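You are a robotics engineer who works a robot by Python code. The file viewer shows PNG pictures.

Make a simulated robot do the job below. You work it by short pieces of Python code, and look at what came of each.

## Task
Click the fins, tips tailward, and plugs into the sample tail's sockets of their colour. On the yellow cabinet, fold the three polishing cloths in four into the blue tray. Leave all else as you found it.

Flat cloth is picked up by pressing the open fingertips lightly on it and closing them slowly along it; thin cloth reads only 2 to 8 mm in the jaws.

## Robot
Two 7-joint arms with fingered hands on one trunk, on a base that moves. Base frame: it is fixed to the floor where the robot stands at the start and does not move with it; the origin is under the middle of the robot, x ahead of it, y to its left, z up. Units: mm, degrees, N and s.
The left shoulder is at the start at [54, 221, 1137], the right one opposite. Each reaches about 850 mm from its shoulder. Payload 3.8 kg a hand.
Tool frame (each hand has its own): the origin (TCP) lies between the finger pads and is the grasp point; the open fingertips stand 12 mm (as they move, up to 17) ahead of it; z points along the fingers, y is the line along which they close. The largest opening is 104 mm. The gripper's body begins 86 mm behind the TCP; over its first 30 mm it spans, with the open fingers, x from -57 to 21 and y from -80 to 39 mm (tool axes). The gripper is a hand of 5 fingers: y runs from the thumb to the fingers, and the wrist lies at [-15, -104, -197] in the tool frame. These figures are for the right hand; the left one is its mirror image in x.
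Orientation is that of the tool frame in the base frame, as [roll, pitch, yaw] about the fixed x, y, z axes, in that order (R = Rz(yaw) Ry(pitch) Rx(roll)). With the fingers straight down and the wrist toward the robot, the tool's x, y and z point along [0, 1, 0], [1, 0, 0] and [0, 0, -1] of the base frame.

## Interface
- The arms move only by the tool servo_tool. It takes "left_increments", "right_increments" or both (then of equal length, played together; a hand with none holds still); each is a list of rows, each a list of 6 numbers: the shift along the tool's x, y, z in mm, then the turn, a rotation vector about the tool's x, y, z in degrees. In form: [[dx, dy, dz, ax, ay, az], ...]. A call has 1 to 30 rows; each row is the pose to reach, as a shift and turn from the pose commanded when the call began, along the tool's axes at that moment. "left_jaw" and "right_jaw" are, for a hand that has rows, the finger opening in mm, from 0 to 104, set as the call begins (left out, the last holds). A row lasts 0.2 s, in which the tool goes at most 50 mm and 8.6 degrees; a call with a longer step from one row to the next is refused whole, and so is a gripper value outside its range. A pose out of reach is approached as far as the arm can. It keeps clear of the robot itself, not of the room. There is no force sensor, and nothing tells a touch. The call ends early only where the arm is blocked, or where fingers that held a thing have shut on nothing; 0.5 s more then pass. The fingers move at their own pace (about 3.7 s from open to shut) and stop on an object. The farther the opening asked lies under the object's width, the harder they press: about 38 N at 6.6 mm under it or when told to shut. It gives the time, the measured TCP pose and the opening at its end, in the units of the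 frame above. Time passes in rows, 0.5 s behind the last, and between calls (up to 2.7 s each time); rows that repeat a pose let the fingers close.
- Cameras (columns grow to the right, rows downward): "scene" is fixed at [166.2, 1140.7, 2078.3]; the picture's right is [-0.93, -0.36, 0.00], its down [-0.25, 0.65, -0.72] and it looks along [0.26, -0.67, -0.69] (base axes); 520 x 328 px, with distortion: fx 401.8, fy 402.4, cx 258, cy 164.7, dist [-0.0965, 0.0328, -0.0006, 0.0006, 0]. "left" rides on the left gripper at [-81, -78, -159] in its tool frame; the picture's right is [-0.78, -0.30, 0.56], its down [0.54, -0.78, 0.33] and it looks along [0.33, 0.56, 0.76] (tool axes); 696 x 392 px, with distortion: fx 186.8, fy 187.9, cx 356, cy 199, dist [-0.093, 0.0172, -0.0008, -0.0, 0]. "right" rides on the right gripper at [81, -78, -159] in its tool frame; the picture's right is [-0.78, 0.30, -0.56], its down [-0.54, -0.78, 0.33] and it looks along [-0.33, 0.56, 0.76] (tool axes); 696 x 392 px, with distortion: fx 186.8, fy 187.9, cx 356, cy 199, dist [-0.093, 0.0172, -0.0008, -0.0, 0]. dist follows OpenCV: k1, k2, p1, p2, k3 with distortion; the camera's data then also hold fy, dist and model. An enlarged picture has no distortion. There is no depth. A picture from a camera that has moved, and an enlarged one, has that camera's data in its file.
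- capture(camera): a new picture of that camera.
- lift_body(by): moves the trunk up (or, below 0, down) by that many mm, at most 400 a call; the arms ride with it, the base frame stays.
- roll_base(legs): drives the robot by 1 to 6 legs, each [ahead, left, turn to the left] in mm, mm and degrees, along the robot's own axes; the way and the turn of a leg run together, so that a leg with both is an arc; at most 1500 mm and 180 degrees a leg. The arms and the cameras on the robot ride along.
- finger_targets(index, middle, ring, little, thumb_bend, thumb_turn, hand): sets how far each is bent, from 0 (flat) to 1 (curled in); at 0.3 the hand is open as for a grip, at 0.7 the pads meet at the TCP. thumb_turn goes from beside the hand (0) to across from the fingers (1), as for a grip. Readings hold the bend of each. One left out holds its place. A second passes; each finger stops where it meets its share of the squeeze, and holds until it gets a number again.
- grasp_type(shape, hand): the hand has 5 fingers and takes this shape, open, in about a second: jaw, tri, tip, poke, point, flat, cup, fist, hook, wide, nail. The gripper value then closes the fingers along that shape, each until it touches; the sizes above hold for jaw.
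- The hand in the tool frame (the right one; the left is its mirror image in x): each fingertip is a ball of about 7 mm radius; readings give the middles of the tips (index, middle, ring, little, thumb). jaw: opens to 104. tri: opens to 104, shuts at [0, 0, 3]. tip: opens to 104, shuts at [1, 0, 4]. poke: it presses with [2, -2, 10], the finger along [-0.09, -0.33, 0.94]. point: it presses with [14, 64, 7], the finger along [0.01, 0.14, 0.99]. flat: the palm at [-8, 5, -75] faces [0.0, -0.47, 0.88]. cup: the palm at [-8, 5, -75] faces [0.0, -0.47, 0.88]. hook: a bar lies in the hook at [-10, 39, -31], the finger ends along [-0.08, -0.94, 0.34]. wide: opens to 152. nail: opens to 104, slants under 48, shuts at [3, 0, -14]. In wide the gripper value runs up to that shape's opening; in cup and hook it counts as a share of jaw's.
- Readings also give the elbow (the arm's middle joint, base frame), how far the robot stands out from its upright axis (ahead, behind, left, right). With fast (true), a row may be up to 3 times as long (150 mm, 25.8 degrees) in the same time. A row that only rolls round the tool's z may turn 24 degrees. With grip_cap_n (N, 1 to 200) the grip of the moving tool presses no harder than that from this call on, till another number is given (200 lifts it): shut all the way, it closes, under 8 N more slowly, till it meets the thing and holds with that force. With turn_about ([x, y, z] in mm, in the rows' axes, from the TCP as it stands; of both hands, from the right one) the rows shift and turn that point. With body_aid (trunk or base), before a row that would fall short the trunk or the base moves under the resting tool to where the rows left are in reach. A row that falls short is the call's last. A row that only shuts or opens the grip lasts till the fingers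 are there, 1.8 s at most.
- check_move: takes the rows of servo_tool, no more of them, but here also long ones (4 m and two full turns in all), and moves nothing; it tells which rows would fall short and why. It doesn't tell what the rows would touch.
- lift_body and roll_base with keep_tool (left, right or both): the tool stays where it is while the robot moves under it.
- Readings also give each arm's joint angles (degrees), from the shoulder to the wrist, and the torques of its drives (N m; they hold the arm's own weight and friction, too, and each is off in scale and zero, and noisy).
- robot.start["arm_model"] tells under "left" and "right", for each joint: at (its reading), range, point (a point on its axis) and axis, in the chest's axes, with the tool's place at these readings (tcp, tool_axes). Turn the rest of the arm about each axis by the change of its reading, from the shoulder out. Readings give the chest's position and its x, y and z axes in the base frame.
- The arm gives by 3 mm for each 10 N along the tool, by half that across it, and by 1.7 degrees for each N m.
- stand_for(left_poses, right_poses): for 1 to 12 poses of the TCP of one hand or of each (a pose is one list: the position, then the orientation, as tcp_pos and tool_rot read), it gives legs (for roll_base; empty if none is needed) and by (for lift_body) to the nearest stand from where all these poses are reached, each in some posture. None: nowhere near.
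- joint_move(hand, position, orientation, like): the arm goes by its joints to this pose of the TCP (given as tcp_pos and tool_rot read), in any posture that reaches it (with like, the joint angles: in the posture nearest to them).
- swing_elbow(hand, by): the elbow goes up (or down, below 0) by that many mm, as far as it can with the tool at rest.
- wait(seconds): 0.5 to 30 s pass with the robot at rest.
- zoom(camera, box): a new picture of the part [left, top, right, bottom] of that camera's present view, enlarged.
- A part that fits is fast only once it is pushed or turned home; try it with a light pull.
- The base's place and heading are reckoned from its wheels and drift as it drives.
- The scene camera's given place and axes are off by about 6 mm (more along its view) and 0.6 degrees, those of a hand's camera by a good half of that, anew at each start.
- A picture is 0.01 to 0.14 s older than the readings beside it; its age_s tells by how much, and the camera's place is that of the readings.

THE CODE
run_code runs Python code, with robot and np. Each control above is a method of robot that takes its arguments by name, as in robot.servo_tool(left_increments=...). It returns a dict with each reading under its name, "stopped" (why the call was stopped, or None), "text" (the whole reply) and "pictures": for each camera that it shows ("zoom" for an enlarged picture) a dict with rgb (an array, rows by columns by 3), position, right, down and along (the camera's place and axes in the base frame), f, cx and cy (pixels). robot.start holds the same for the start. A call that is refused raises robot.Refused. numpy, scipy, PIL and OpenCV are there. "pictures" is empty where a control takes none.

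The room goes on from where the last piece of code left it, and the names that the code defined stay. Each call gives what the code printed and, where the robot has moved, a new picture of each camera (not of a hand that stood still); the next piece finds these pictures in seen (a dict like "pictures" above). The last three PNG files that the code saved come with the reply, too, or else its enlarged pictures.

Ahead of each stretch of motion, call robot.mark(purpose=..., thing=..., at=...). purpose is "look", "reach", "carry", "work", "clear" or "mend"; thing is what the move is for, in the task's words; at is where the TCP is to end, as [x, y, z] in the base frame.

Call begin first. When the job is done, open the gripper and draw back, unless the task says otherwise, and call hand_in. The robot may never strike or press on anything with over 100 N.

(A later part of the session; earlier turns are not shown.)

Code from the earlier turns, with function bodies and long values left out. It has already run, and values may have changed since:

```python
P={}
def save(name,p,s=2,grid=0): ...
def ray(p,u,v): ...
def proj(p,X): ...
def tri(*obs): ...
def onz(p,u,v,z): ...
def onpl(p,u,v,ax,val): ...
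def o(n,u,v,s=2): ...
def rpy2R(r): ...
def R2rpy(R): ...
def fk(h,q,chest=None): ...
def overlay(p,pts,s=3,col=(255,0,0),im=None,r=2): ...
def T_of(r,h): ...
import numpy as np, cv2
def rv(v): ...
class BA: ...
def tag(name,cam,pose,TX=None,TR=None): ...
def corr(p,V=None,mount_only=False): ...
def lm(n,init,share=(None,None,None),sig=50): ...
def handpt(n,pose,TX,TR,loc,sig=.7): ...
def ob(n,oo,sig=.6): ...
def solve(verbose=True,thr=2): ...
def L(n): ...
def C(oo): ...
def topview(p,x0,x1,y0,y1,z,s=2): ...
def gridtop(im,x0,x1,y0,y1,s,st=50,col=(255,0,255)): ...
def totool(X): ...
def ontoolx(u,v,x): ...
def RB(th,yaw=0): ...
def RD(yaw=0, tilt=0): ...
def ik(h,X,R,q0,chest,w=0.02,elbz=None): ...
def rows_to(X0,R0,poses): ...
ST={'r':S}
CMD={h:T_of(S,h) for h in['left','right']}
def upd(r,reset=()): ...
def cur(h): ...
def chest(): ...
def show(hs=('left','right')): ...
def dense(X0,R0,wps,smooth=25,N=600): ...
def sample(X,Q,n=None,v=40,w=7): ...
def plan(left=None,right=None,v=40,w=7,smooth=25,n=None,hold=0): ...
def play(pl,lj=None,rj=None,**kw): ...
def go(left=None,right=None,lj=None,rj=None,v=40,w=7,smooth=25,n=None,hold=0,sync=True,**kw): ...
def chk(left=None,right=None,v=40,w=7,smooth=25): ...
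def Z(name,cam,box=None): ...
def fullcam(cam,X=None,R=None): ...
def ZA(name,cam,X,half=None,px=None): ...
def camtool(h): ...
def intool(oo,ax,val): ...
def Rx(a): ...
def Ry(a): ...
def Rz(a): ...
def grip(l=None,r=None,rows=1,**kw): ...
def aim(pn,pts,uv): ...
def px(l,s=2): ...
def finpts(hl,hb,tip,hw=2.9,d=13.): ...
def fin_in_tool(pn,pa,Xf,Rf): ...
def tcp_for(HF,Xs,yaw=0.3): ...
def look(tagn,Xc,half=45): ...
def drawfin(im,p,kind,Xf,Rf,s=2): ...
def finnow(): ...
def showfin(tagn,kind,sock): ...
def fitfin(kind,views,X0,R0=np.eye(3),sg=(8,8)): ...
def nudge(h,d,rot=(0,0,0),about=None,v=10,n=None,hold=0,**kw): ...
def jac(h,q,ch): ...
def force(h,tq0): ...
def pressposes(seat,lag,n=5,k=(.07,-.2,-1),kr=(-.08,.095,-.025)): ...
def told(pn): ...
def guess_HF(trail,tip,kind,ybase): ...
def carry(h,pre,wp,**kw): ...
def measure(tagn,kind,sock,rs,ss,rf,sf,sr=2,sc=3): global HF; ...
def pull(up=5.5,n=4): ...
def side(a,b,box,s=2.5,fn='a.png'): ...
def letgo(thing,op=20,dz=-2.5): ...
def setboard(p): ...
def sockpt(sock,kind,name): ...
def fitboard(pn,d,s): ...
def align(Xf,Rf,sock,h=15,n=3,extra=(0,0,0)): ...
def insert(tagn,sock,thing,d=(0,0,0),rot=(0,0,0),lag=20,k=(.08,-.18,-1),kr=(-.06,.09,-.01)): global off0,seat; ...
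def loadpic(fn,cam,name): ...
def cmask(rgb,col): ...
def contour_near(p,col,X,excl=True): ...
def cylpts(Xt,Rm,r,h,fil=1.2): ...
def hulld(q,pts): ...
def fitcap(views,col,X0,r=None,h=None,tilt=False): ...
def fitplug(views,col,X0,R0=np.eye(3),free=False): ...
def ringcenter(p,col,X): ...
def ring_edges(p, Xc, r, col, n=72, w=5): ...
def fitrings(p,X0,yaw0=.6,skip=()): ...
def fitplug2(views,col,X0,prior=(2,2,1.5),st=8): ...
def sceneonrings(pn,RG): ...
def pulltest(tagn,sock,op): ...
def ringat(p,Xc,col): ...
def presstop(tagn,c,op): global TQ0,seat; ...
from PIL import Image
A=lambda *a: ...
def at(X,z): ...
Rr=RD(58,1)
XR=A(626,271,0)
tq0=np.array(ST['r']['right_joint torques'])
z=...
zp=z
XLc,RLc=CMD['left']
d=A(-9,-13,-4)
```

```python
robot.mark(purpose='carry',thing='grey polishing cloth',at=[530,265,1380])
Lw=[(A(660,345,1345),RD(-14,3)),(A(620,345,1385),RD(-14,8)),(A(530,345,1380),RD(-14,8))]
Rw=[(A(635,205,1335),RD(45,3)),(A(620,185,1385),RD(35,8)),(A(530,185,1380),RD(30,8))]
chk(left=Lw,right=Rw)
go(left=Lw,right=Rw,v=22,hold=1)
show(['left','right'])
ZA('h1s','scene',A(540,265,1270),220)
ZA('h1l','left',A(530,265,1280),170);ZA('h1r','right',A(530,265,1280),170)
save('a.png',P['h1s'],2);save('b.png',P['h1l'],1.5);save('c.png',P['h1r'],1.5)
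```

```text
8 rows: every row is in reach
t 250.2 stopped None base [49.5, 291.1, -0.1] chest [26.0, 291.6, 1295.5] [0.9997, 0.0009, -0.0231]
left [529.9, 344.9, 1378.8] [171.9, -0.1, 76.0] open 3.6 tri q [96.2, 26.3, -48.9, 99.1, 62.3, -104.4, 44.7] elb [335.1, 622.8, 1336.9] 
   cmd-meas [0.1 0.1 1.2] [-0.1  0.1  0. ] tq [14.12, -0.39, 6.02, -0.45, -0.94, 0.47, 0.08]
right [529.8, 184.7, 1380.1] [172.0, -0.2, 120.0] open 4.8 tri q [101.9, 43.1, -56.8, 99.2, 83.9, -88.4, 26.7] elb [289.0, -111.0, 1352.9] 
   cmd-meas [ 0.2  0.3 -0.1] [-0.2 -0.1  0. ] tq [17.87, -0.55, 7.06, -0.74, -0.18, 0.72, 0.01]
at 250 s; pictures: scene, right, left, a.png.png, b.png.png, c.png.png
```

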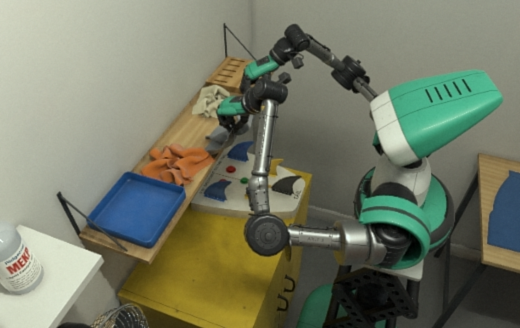

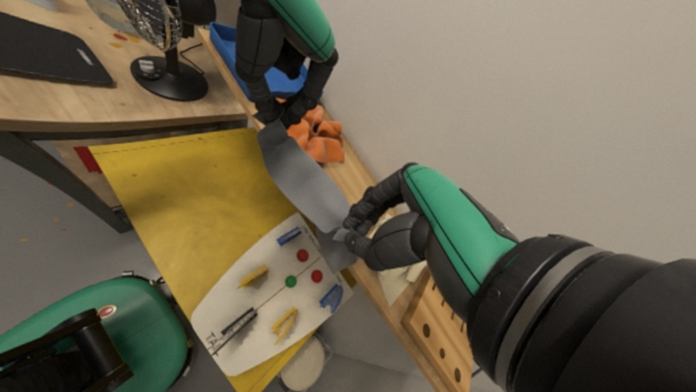

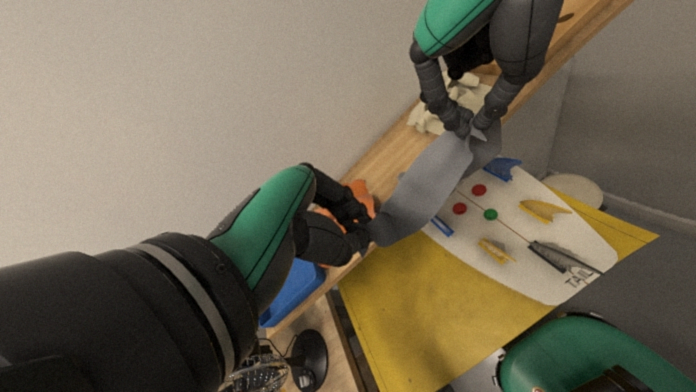

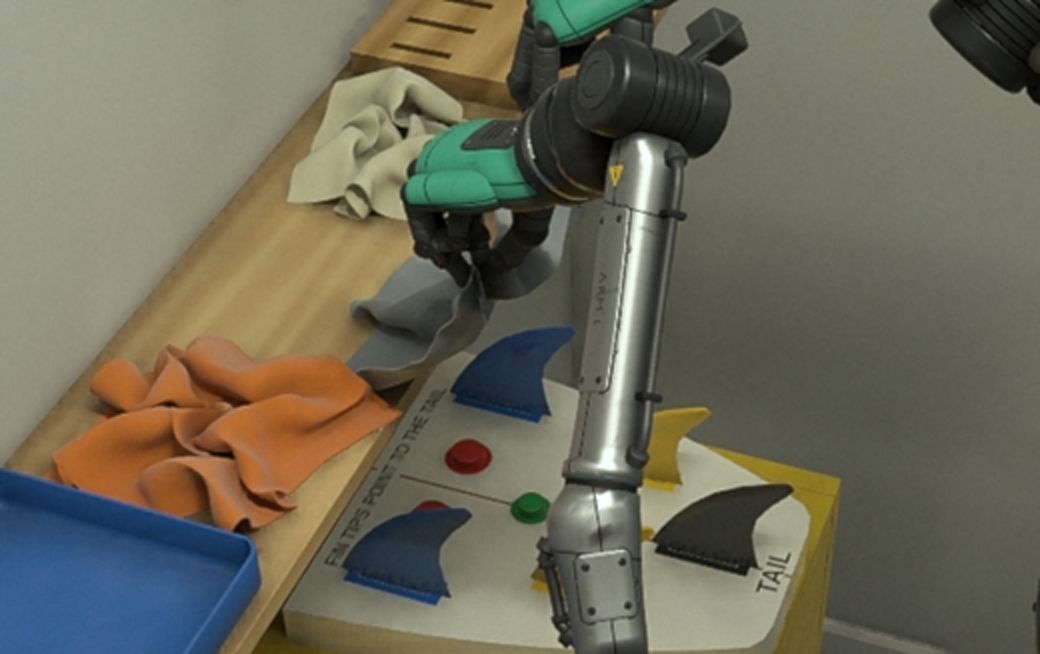

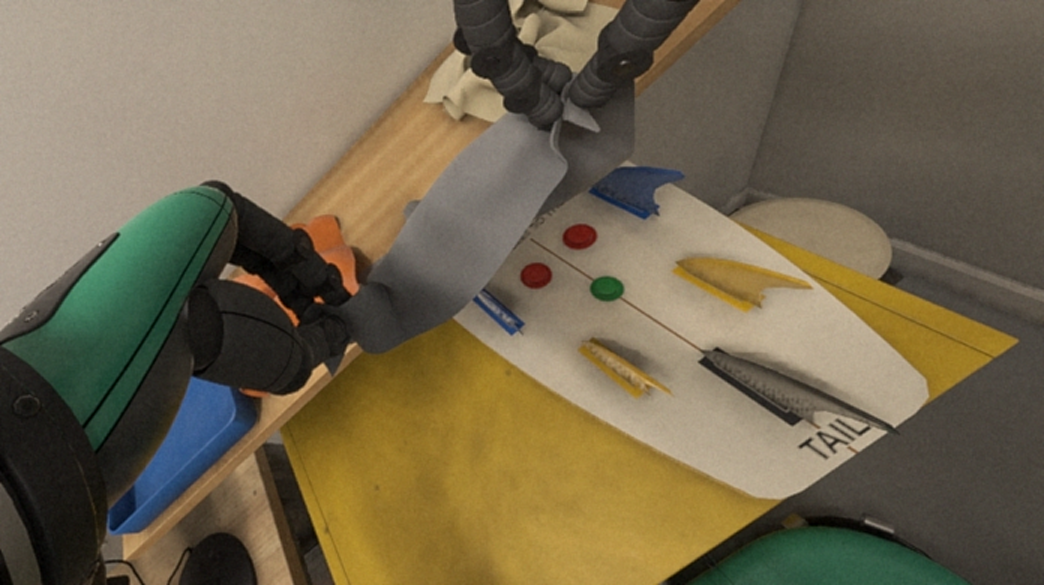

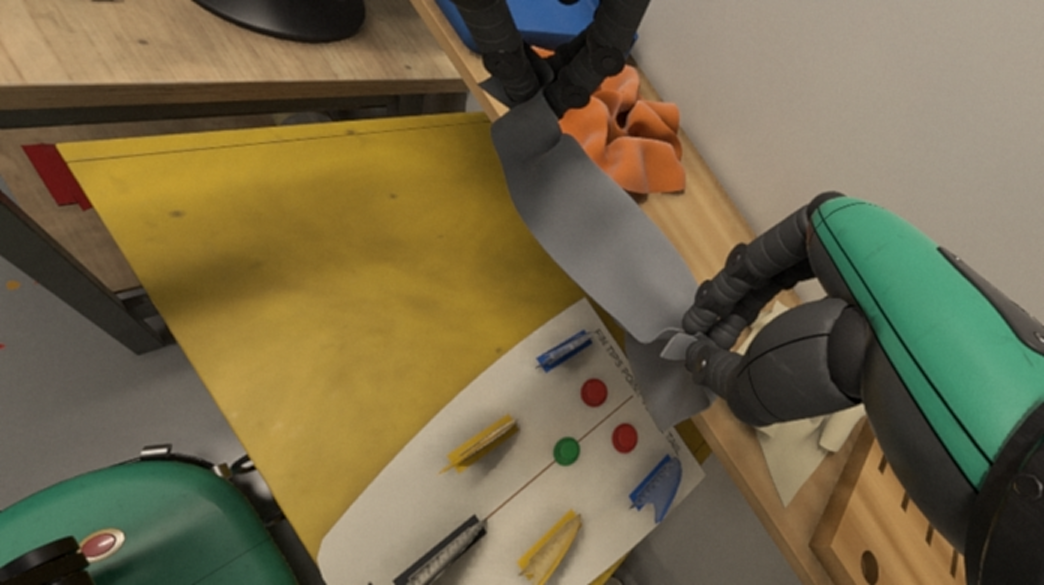

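```python
Lw=[(A(500,345,1385),RD(-14,8)),(A(470,355,1370),RD(-14,8))]
Rw=[(A(500,182,1385),RD(25,8)),(A(470,187,1370),RD(22,8))]
go(left=Lw,right=Rw,v=18,hold=2)
show(['left','right'])
ZA('h1s','scene',A(480,265,1270),170)
ZA('h1l','left',A(470,265,1280),150);ZA('h1r','right',A(470,265,1280),150)
save('a.png',P['h1s'],2);save('b.png',P['h1l'],1.5);save('c.png',P['h1r'],1.5)
```

```text
t 252.2 stopped None base [49.5, 291.1, -0.1] chest [26.3, 291.6, 1295.6] [0.9997, 0.0009, -0.0234]
left [470.5, 354.5, 1370.0] [172.0, 0.2, 76.1] open 3.6 tri q [102.9, 36.6, -55.6, 112.2, 74.4, -102.0, 55.4] elb [305.9, 666.9, 1361.0] 
   cmd-meas [-0.5  0.5  0. ] [ 0.2 -0.  -0.1] tq [12.32, -0.6, 5.76, -2.3, -1.06, 0.39, 0.02]
right [470.5, 186.8, 1369.5] [172.1, 0.0, 111.9] open 3.4 tri q [103.5, 47.7, -56.3, 113.8, 83.1, -93.8, 43.4] elb [273.1, -128.0, 1355.8] 
   cmd-meas [-0.5  0.2  0.5] [ 0.  -0.1  0.1] tq [14.65, -0.31, 6.54, -1.39, -0.34, 0.63, 0.03]
at 254 s; pictures: scene, right, left, a.png.png, b.png.png, c.png.png
```

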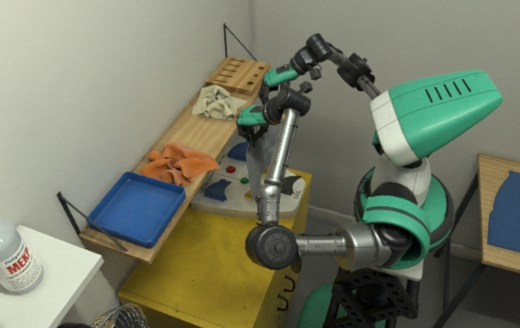

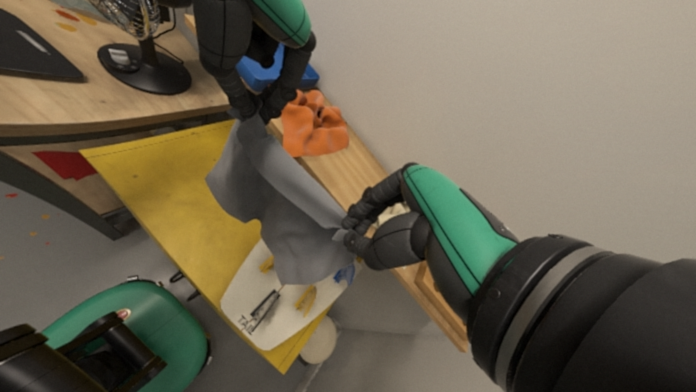

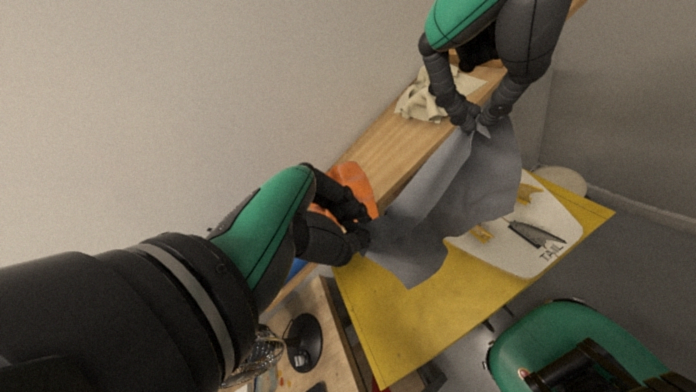

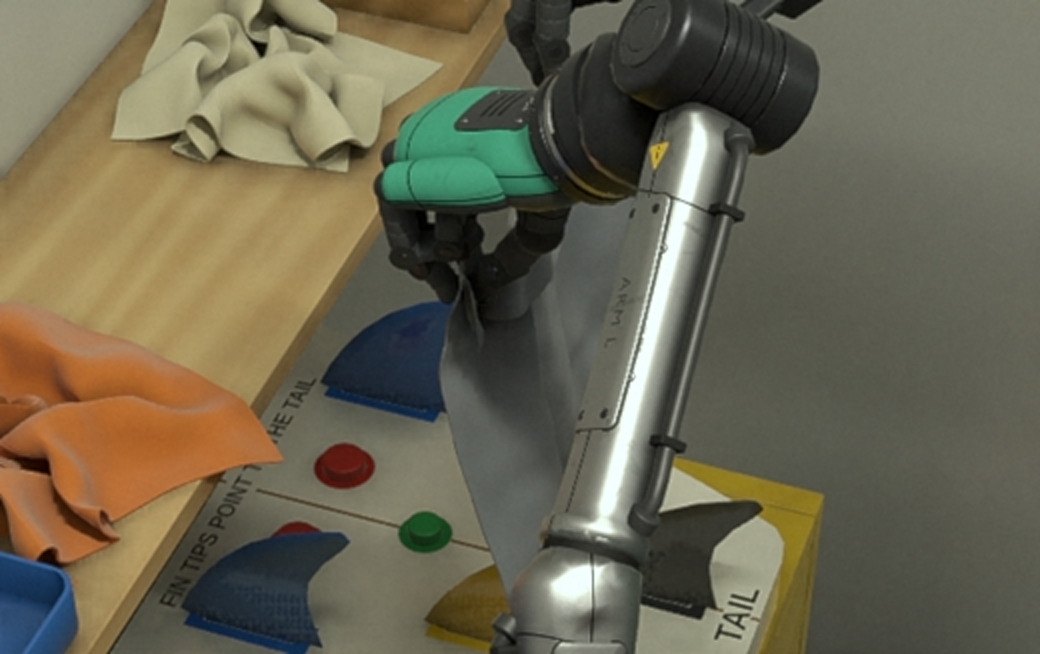

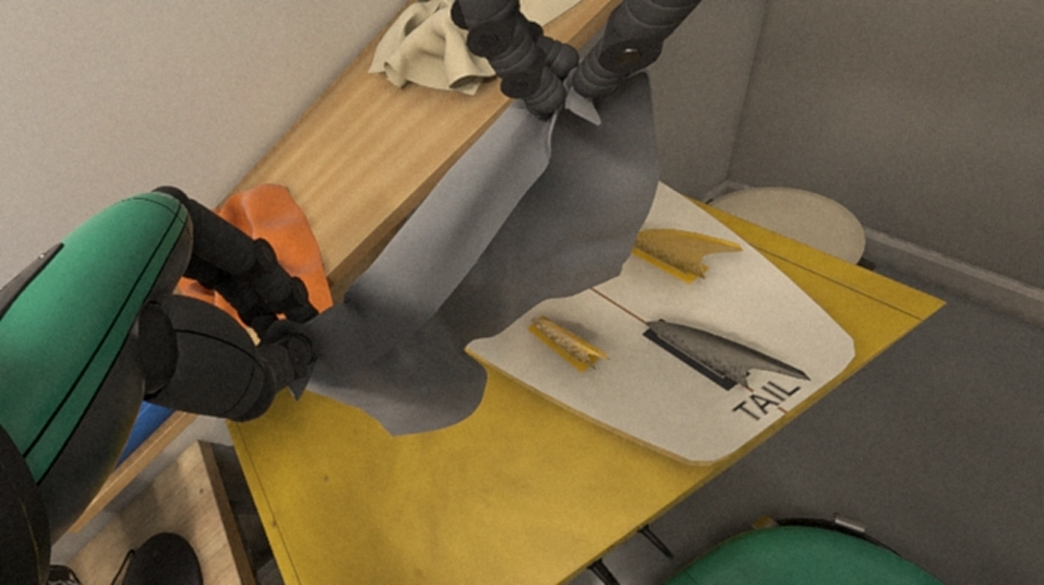

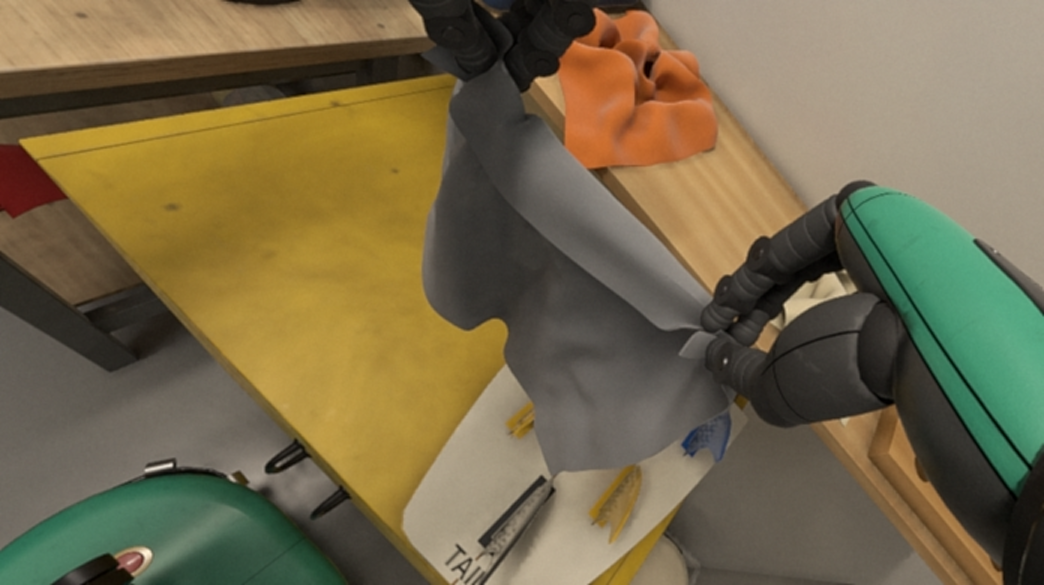

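```python
ZA('h2l','left',A(460,265,1150),150);ZA('h2r','right',A(460,265,1150),150);ZA('h2s','scene',A(460,300,1170),120)
save('a.png',P['h2s'],2);save('b.png',P['h2l'],1.5);save('c.png',P['h2r'],1.5)
```

```text
at 257 s; pictures: a.png.png, b.png.png, c.png.png
```

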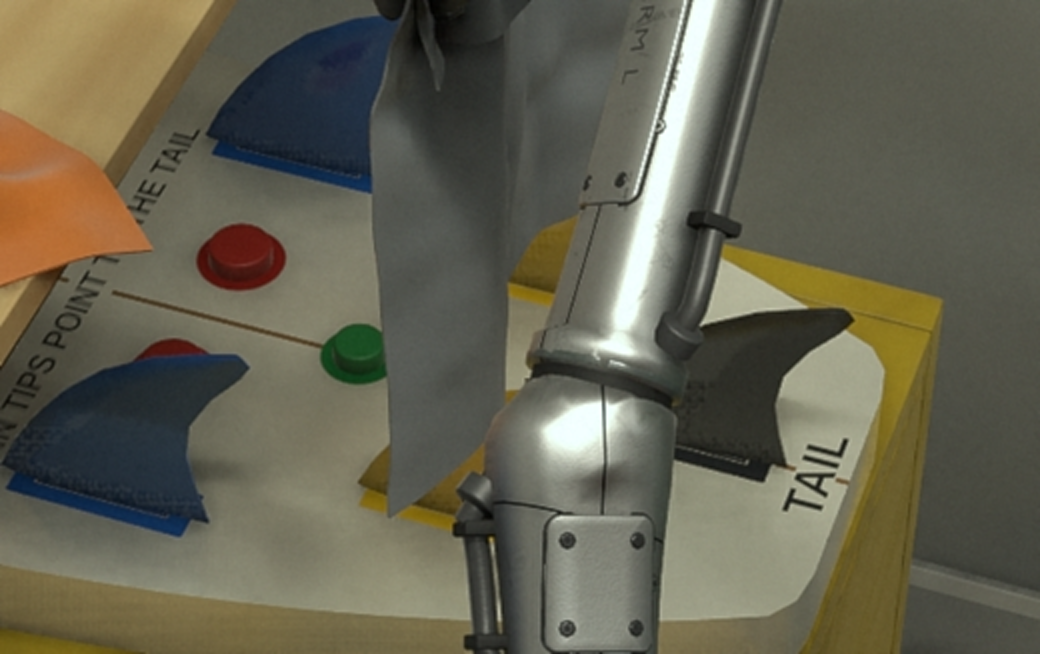

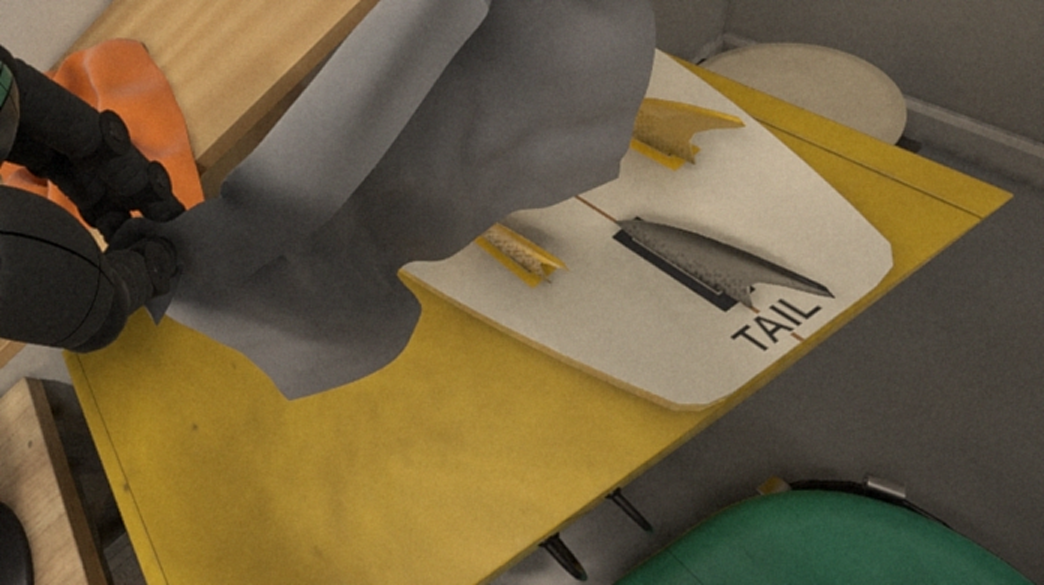

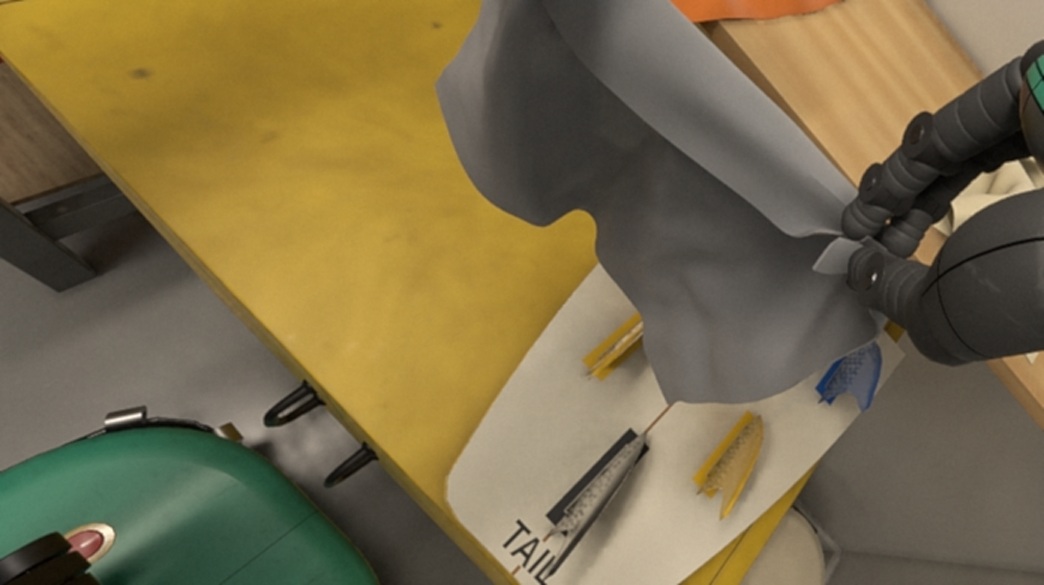

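```python
pl=told('h2l');pr=told('h2r');ps=corr('h2s')
def T(*obs): return tri(*[(p,*px(uv,s)) for p,uv,s in obs])
print('BL',T((pl,(290,400),1.5),(pr,(435,90),1.5),(ps,(389,517),2)))
print('BR',T((pl,(618,178),1.5),(pr,(668,403),1.5)))
print('notch',T((pl,(398,270),1.5),(pr,(585,211),1.5)))
print('TL',T((pl,(157,324),1.5),(ps,(439,90),2)))
print('TR',T((told('h1l'),(601,126),1.5),(told('h1r'),(679,355),1.5)))
```

```text
BL (array([ 473.5,  396.3, 1160.6]), [3.5, 3.1, 2.0])
BR (array([ 467.2,  163.6, 1111.4]), [0.2, 0.2])
notch (array([ 504. ,  295.5, 1124.7]), [0.0, 0.0])
TL (array([ 460.4,  374.5, 1349. ]), [1.2, 1.2])
TR (array([ 459.7,  195.7, 1347.8]), [0.5, 0.5])
at 257 s; pictures: none, as the robot has not moved
```

```python
robot.mark(purpose='carry',thing='grey polishing cloth',at=[430,480,1250])
upd(robot.roll_base(legs=[[-35,180,0]]),['left','right'])
show(['left','right'])
XLc,RLc=CMD['left'];XRc,RRc=CMD['right']
go(left=[(XLc+A(0,22,-60),RD(-14,4))],right=[(XRc+A(0,18,-60),RD(22,4))],v=25)
tl=np.array(ST['r']['left_joint torques']);tr=np.array(ST['r']['right_joint torques'])
XLc,RLc=CMD['left'];XRc,RRc=CMD['right']
for k in range(1,7):
    play({'left':[(XLc+A(0,8*k,0),RLc)],'right':[(XRc,RRc)]})
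    fr=force('right',tr);fl=force('left',tl)
    print(k,np.linalg.norm(cur('left')[0]-cur('right')[0]).round(1),np.round(fr[:3],1),np.round(fl[:3],1),ST['r']['left_opening'],ST['r']['right_opening'])
    if fr[1]>1.5: break
M=(cur('left')[0]+cur('right')[0])/2
ZA('h2l','left',M+A(0,0,-90),160);ZA('h2r','right',M+A(0,0,-90),160)
save('b.png',P['h2l'],1.5);save('c.png',P['h2r'],1.5)
```

```text
t 259.1 stopped None base [16.4, 471.3, 0.1] chest [-7.6, 468.9, 1295.2] [0.9997, 0.0036, -0.0232]
left [436.2, 533.0, 1370.0] [172.0, 0.2, 76.3] open 3.6 tri q [102.9, 36.6, -55.6, 112.2, 74.4, -102.0, 55.4] elb [272.1, 844.9, 1361.1] 
   cmd-meas [0. 0. 0.] [0. 0. 0.] tq [11.55, -0.11, 5.85, -2.26, -1.11, 0.48, 0.09]
right [436.7, 365.4, 1369.6] [172.1, 0.0, 112.1] open 3.1 tri q [103.5, 47.6, -56.3, 113.8, 83.1, -93.8, 43.4] elb [240.1, 49.0, 1356.0] 
   cmd-meas [0. 0. 0.] [0. 0. 0.] tq [15.36, -0.37, 6.5, -1.58, -0.38, 0.61, 0.04]
1 180.1 [0.  0.4 0.1] [-0.4  0.3  0.8] 3.6 2.9
2 187.8 [0.  0.3 0.1] [-0.9  0.6 -1.4] 3.6 2.9
3 196.3 [-0.   0.7  0.2] [-1.4  0.6 -0.8] 3.4 2.9
4 204.4 [-0.2  0.7  0.2] [-1.8  0.4  0.5] 3.4 1.9
5 211.2 [-0.4  1.9  0.2] [-0.8 -2.2 -0.3] 3.4 1.9
at 268 s; pictures: scene, right, left, b.png.png, c.png.png
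```

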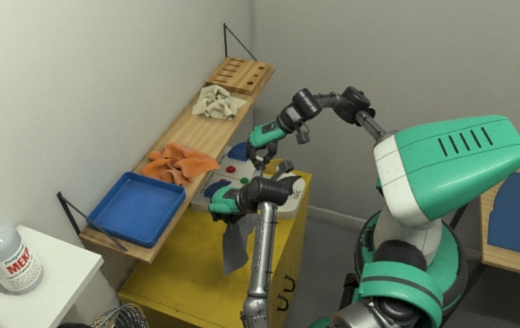

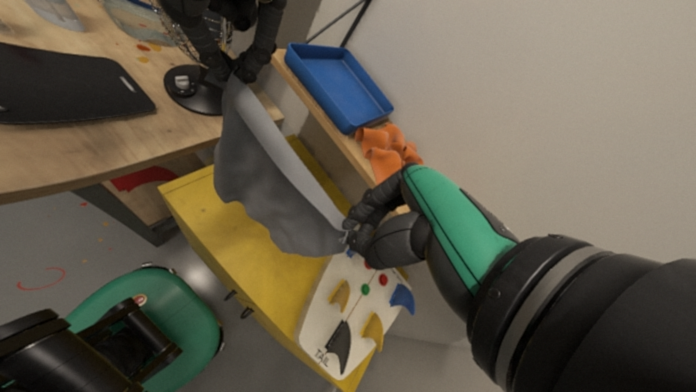

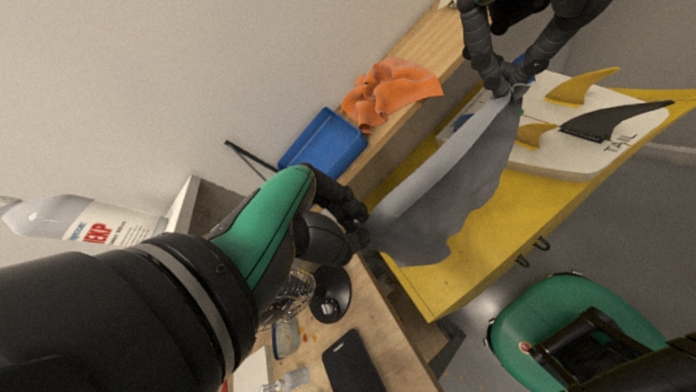

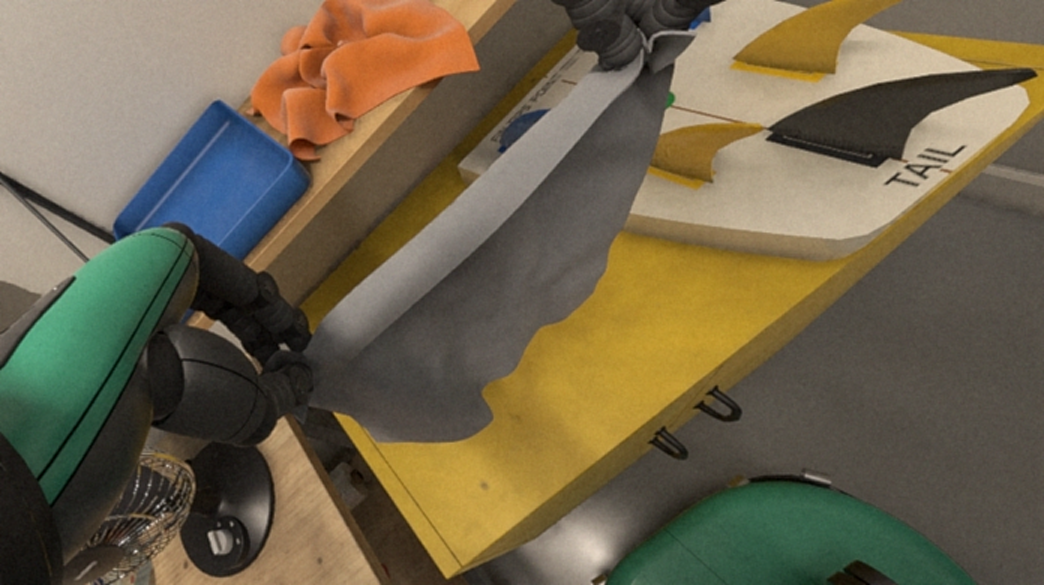

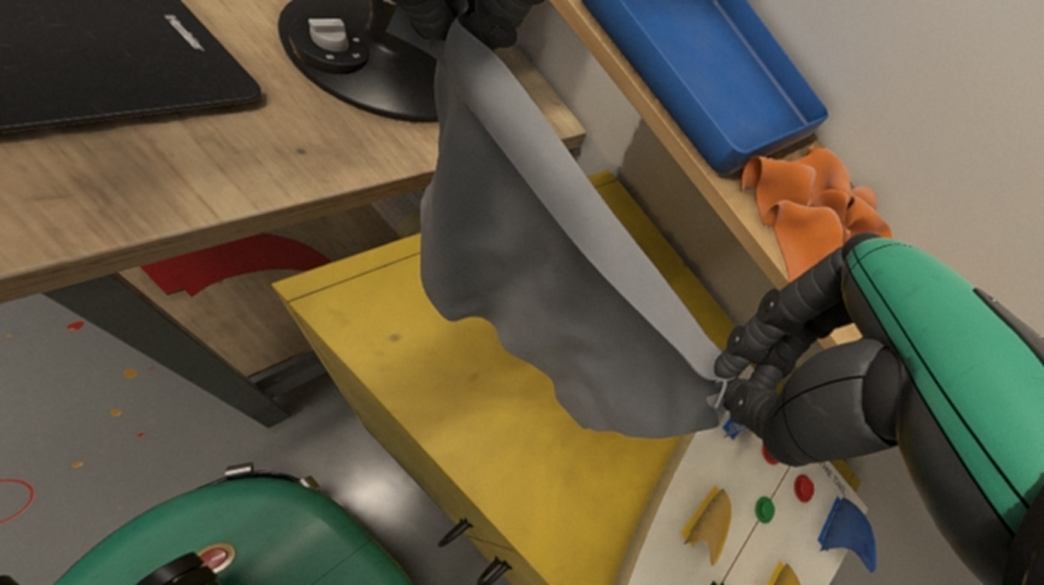

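```python
robot.mark(purpose='work',thing='grey polishing cloth',at=[650,385,985])
yr=388;yl=588
Rw=[(A(420,yr,1270),RD(22,0)),(A(385,yr,1180),RD(22,-4)),(A(420,yr,1120),RD(22,0)),(A(530,yr,1035),RD(22,8)),(A(650,yr,980),RD(22,15))]
Lw=[(A(420,yl,1250),RD(-14,0)),(A(385,yl,1150),RD(-14,-4)),(A(410,yl,1095),RD(-14,0)),(A(505,yl,1025),RD(-14,8)),(A(620,yl,978),RD(-14,15))]
chk(left=Lw,right=Rw)
```

```text
14 rows: every row is in reach
at 268 s; pictures: scene
```

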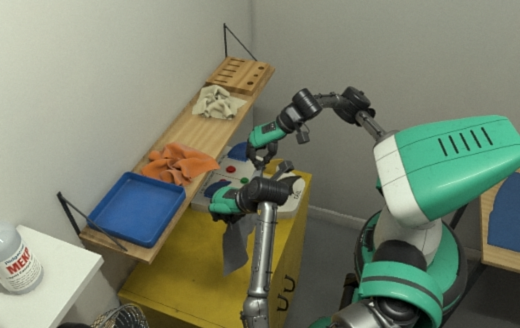

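```python
pl_=plan(left=Lw,right=Rw,v=24)
D=[np.linalg.norm(a[0]-b[0]) for a,b in zip(pl_['left'],pl_['right'])]
print(len(D),np.round(D))
if max(D[1:])<208:
    play(pl_)
    show(['left','right'])
    ZA('k1s','scene',A(520,490,920),170)
    ZA('k1l','left',A(520,490,920),170);ZA('k1r','right',A(520,490,920),170)
    save('a.png',P['k1s'],2);save('b.png',P['k1l'],1.5);save('c.png',P['k1r'],1.5)
```

```text
22 [209. 205. 202. 201. 200. 200. 200. 200. 201. 202. 202. 202. 202. 202. 202. 202. 202. 202. 202. 202. 202. 202.]
t 272.4 stopped None base [16.4, 471.0, 0.1] chest [-7.4, 468.5, 1295.0] [0.9997, 0.0035, -0.0234]
left [620.0, 588.6, 978.6] [165.1, -0.2, 75.8] open 3.4 tri q [61.7, 42.1, -75.9, 92.4, 29.4, -45.2, 52.1] elb [239.9, 865.1, 1184.0] 
   cmd-meas [-0.  -0.6 -0.6] [-0.2 -0.   0.2] tq [13.8, 2.95, 7.81, 2.65, -0.9, 0.53, 0.11]
right [649.8, 387.1, 980.5] [165.1, -0.2, 112.0] open 1.9 tri q [67.4, 35.4, -80.5, 81.4, 40.1, -37.4, 41.2] elb [269.1, 103.0, 1196.0] 
   cmd-meas [ 0.2  0.9 -0.5] [-0.1 -0.2 -0. ] tq [20.31, 1.46, 8.59, 2.57, -0.25, 0.68, 0.08]
at 272 s; pictures: scene, right, left, a.png.png, b.png.png, c.png.png
```

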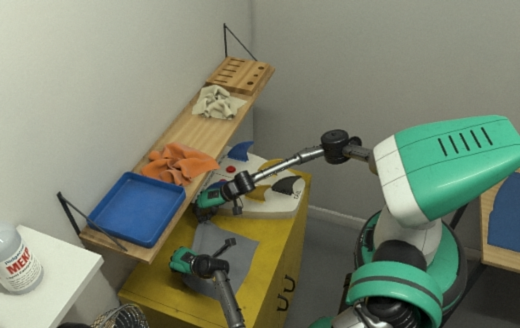

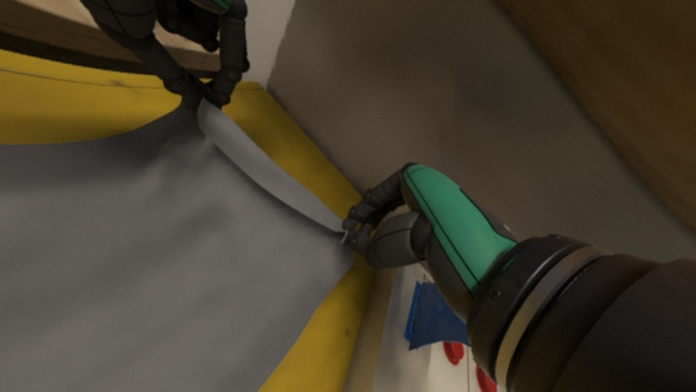

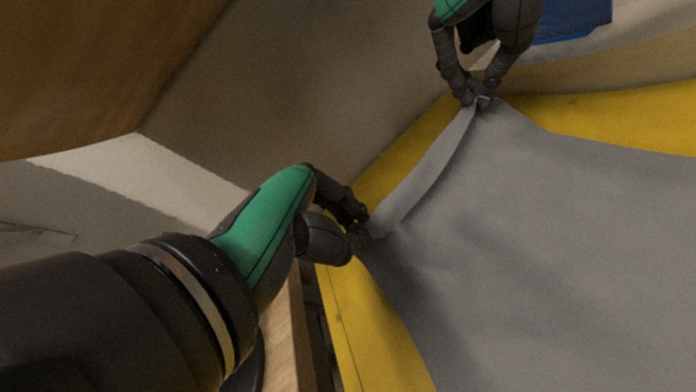

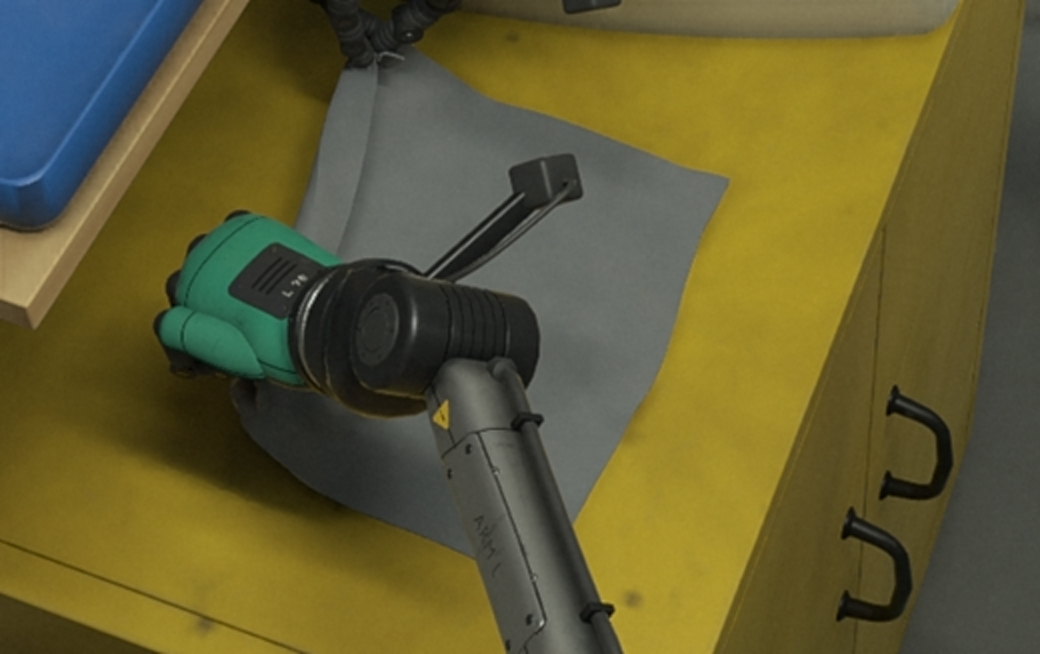

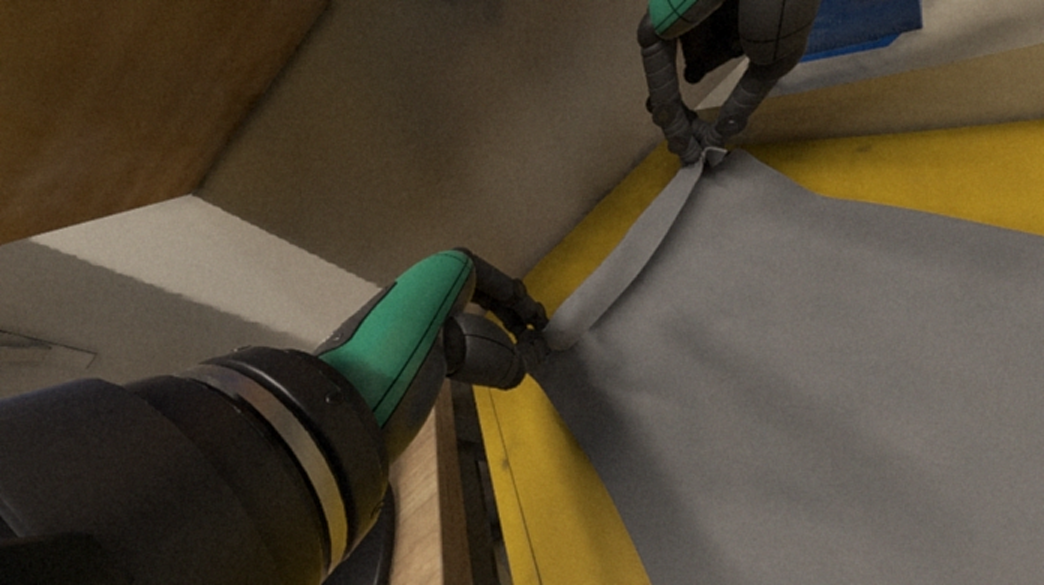

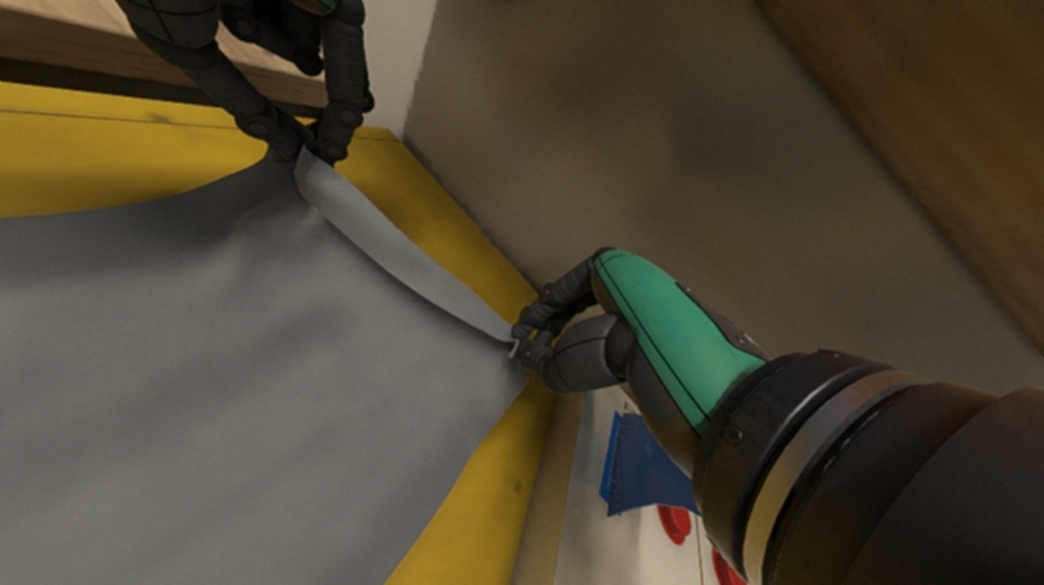

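```python
ps=corr('k1s')
for uv in [(729,180),(690,280),(655,385),(573,523),(475,560),(400,528),(340,503),(500,102),(600,132)]: print(uv,onz(ps,*px(uv,2),903).round(1))
im=topview(ps,380,700,320,660,903,2.5);Image.fromarray(gridtop(im,380,700,320,660,2.5,20)).save('a.png')
Z('k1L','left');Z('k1R','right')
im=topview(told('k1L'),380,700,320,660,903,2.5);Image.fromarray(gridtop(im,380,700,320,660,2.5,20)).save('b.png')
im=topview(told('k1R'),380,700,320,660,903,2.5);Image.fromarray(gridtop(im,380,700,320,660,2.5,20)).save('c.png')
```

```text
(729, 180) [451.5 358.1 903. ]
(690, 280) [449.2 427.5 903. ]
(655, 385) [444.  494.5 903. ]
(573, 523) [454.9 582.1 903. ]
(475, 560) [493.6 617.3 903. ]
(400, 528) [536.5 614.4 903. ]
(340, 503) [571.3 612.3 903. ]
(500, 102) [596.  351.7 903. ]
(600, 132) [533.  351.9 903. ]
at 272 s; pictures: a.png, b.png, c.png
```

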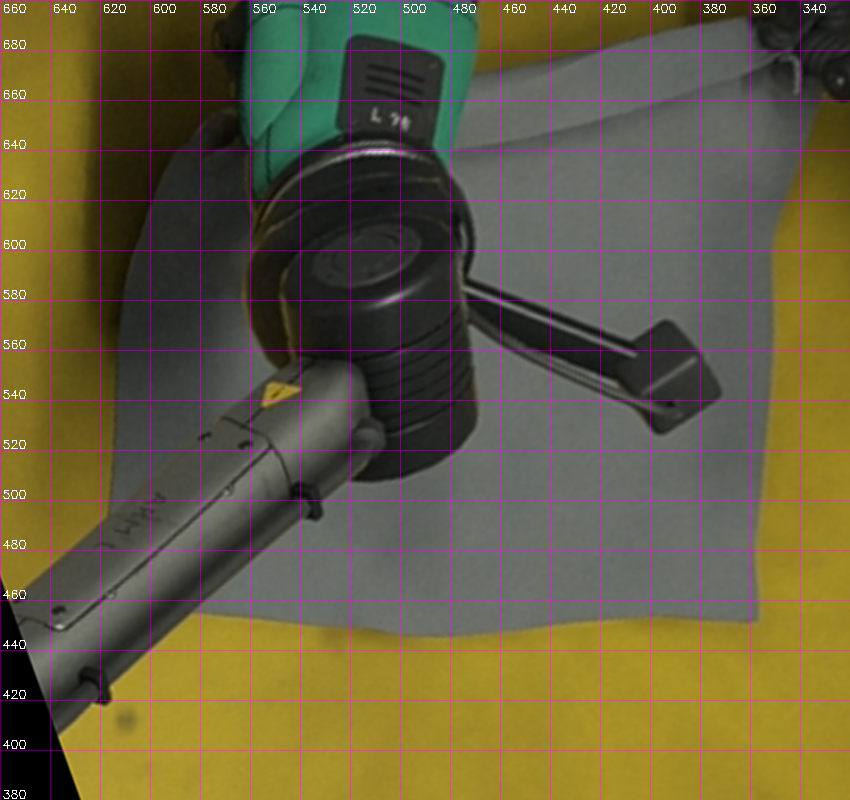

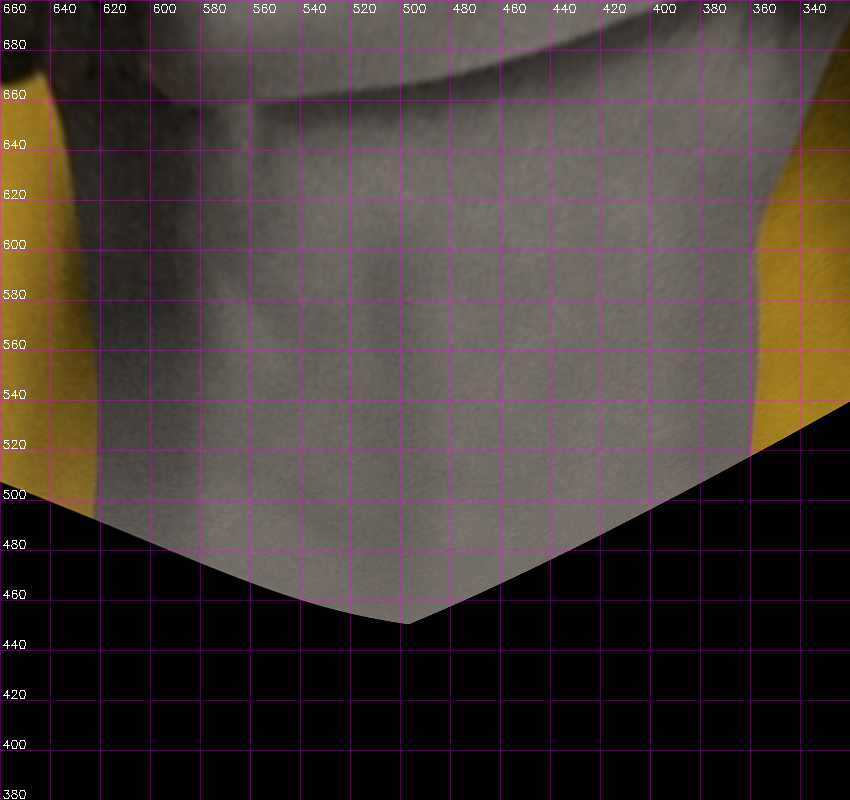

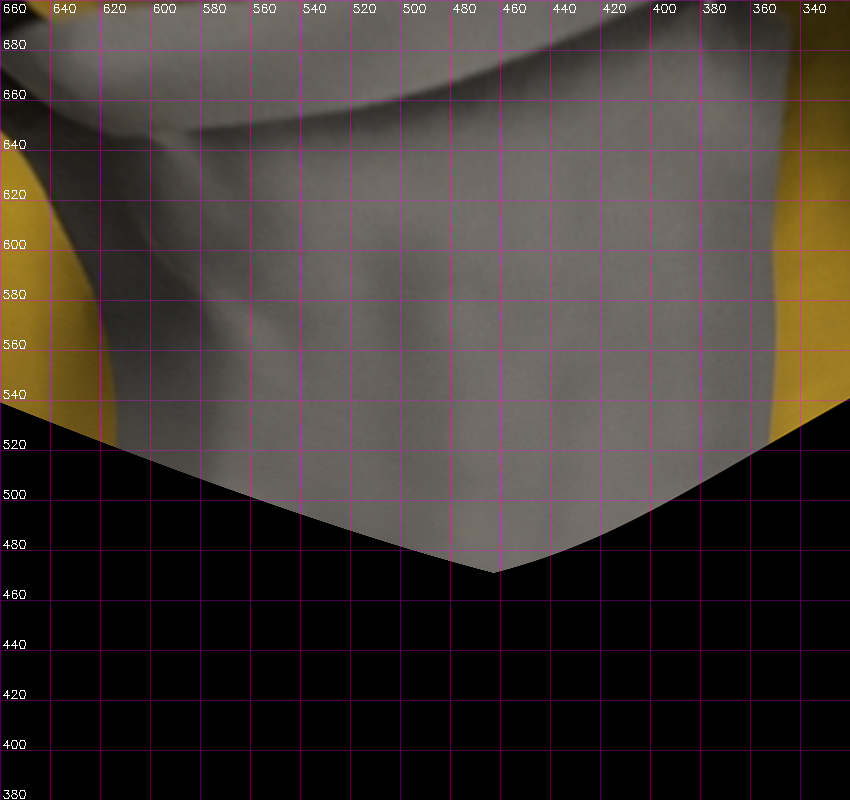

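```python
robot.mark(purpose='work',thing='grey polishing cloth, first fold',at=[463,392,916])
Rw=[(A(612,390,1008),RD(28,12)),(A(572,391,1018),RD(35,8)),(A(528,392,988),RD(43,3)),(A(490,392,962),RD(50,0)),(A(472,392,950),RD(52,0))]
Lw=[(A(598,591,982),RD(-14,12)),(A(580,593,984),RD(-14,8)),(A(553,594,972),RD(-14,3)),(A(528,595,956),RD(-14,0)),(A(513,595,948),RD(-14,0))]
pl_=plan(left=Lw,right=Rw,v=18,smooth=15)
D=[np.linalg.norm(a[0]-b[0]) for a,b in zip(pl_['left'],pl_['right'])]
print(len(D),np.round(D))
if max(D[1:])<209:
    play(pl_)
    show(['left','right'])
    ZA('k1s','scene',A(520,490,920),150)
    ZA('k1l','left',A(500,490,920),150);ZA('k1r','right',A(500,490,920),150)
    save('a.png',P['k1s'],2);save('b.png',P['k1l'],1.5);save('c.png',P['k1r'],1.5)
```

```text
13 [202. 203. 203. 204. 205. 205. 204. 204. 204. 205. 206. 207. 207.]
t 275.8 stopped None base [16.4, 471.0, 0.1] chest [-7.7, 468.4, 1296.1] [0.9997, 0.0035, -0.023]
left [512.1, 594.9, 948.5] [-179.9, 0.2, 76.0] open 3.4 tri q [60.4, 49.4, -78.7, 107.6, 38.7, -58.7, 52.8] elb [215.1, 893.0, 1190.9] 
   cmd-meas [ 0.9  0.1 -0.5] [ 0.2 -0.1  0. ] tq [12.97, 5.32, 7.43, 1.07, -1.12, 0.16, -0.07]
right [472.0, 391.7, 949.9] [180.0, -0.1, 141.9] open 1.9 tri q [69.9, 50.5, -89.4, 107.1, 66.2, -42.2, 9.7] elb [228.0, 42.1, 1219.0] 
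   cmd-meas [0.  0.3 0.1] [-0.1 -0.1  0.1] tq [16.98, 2.29, 7.95, 1.63, 0.06, 0.37, -0.08]
at 276 s; pictures: scene, right, left, a.png.png, b.png.png, c.png.png
```

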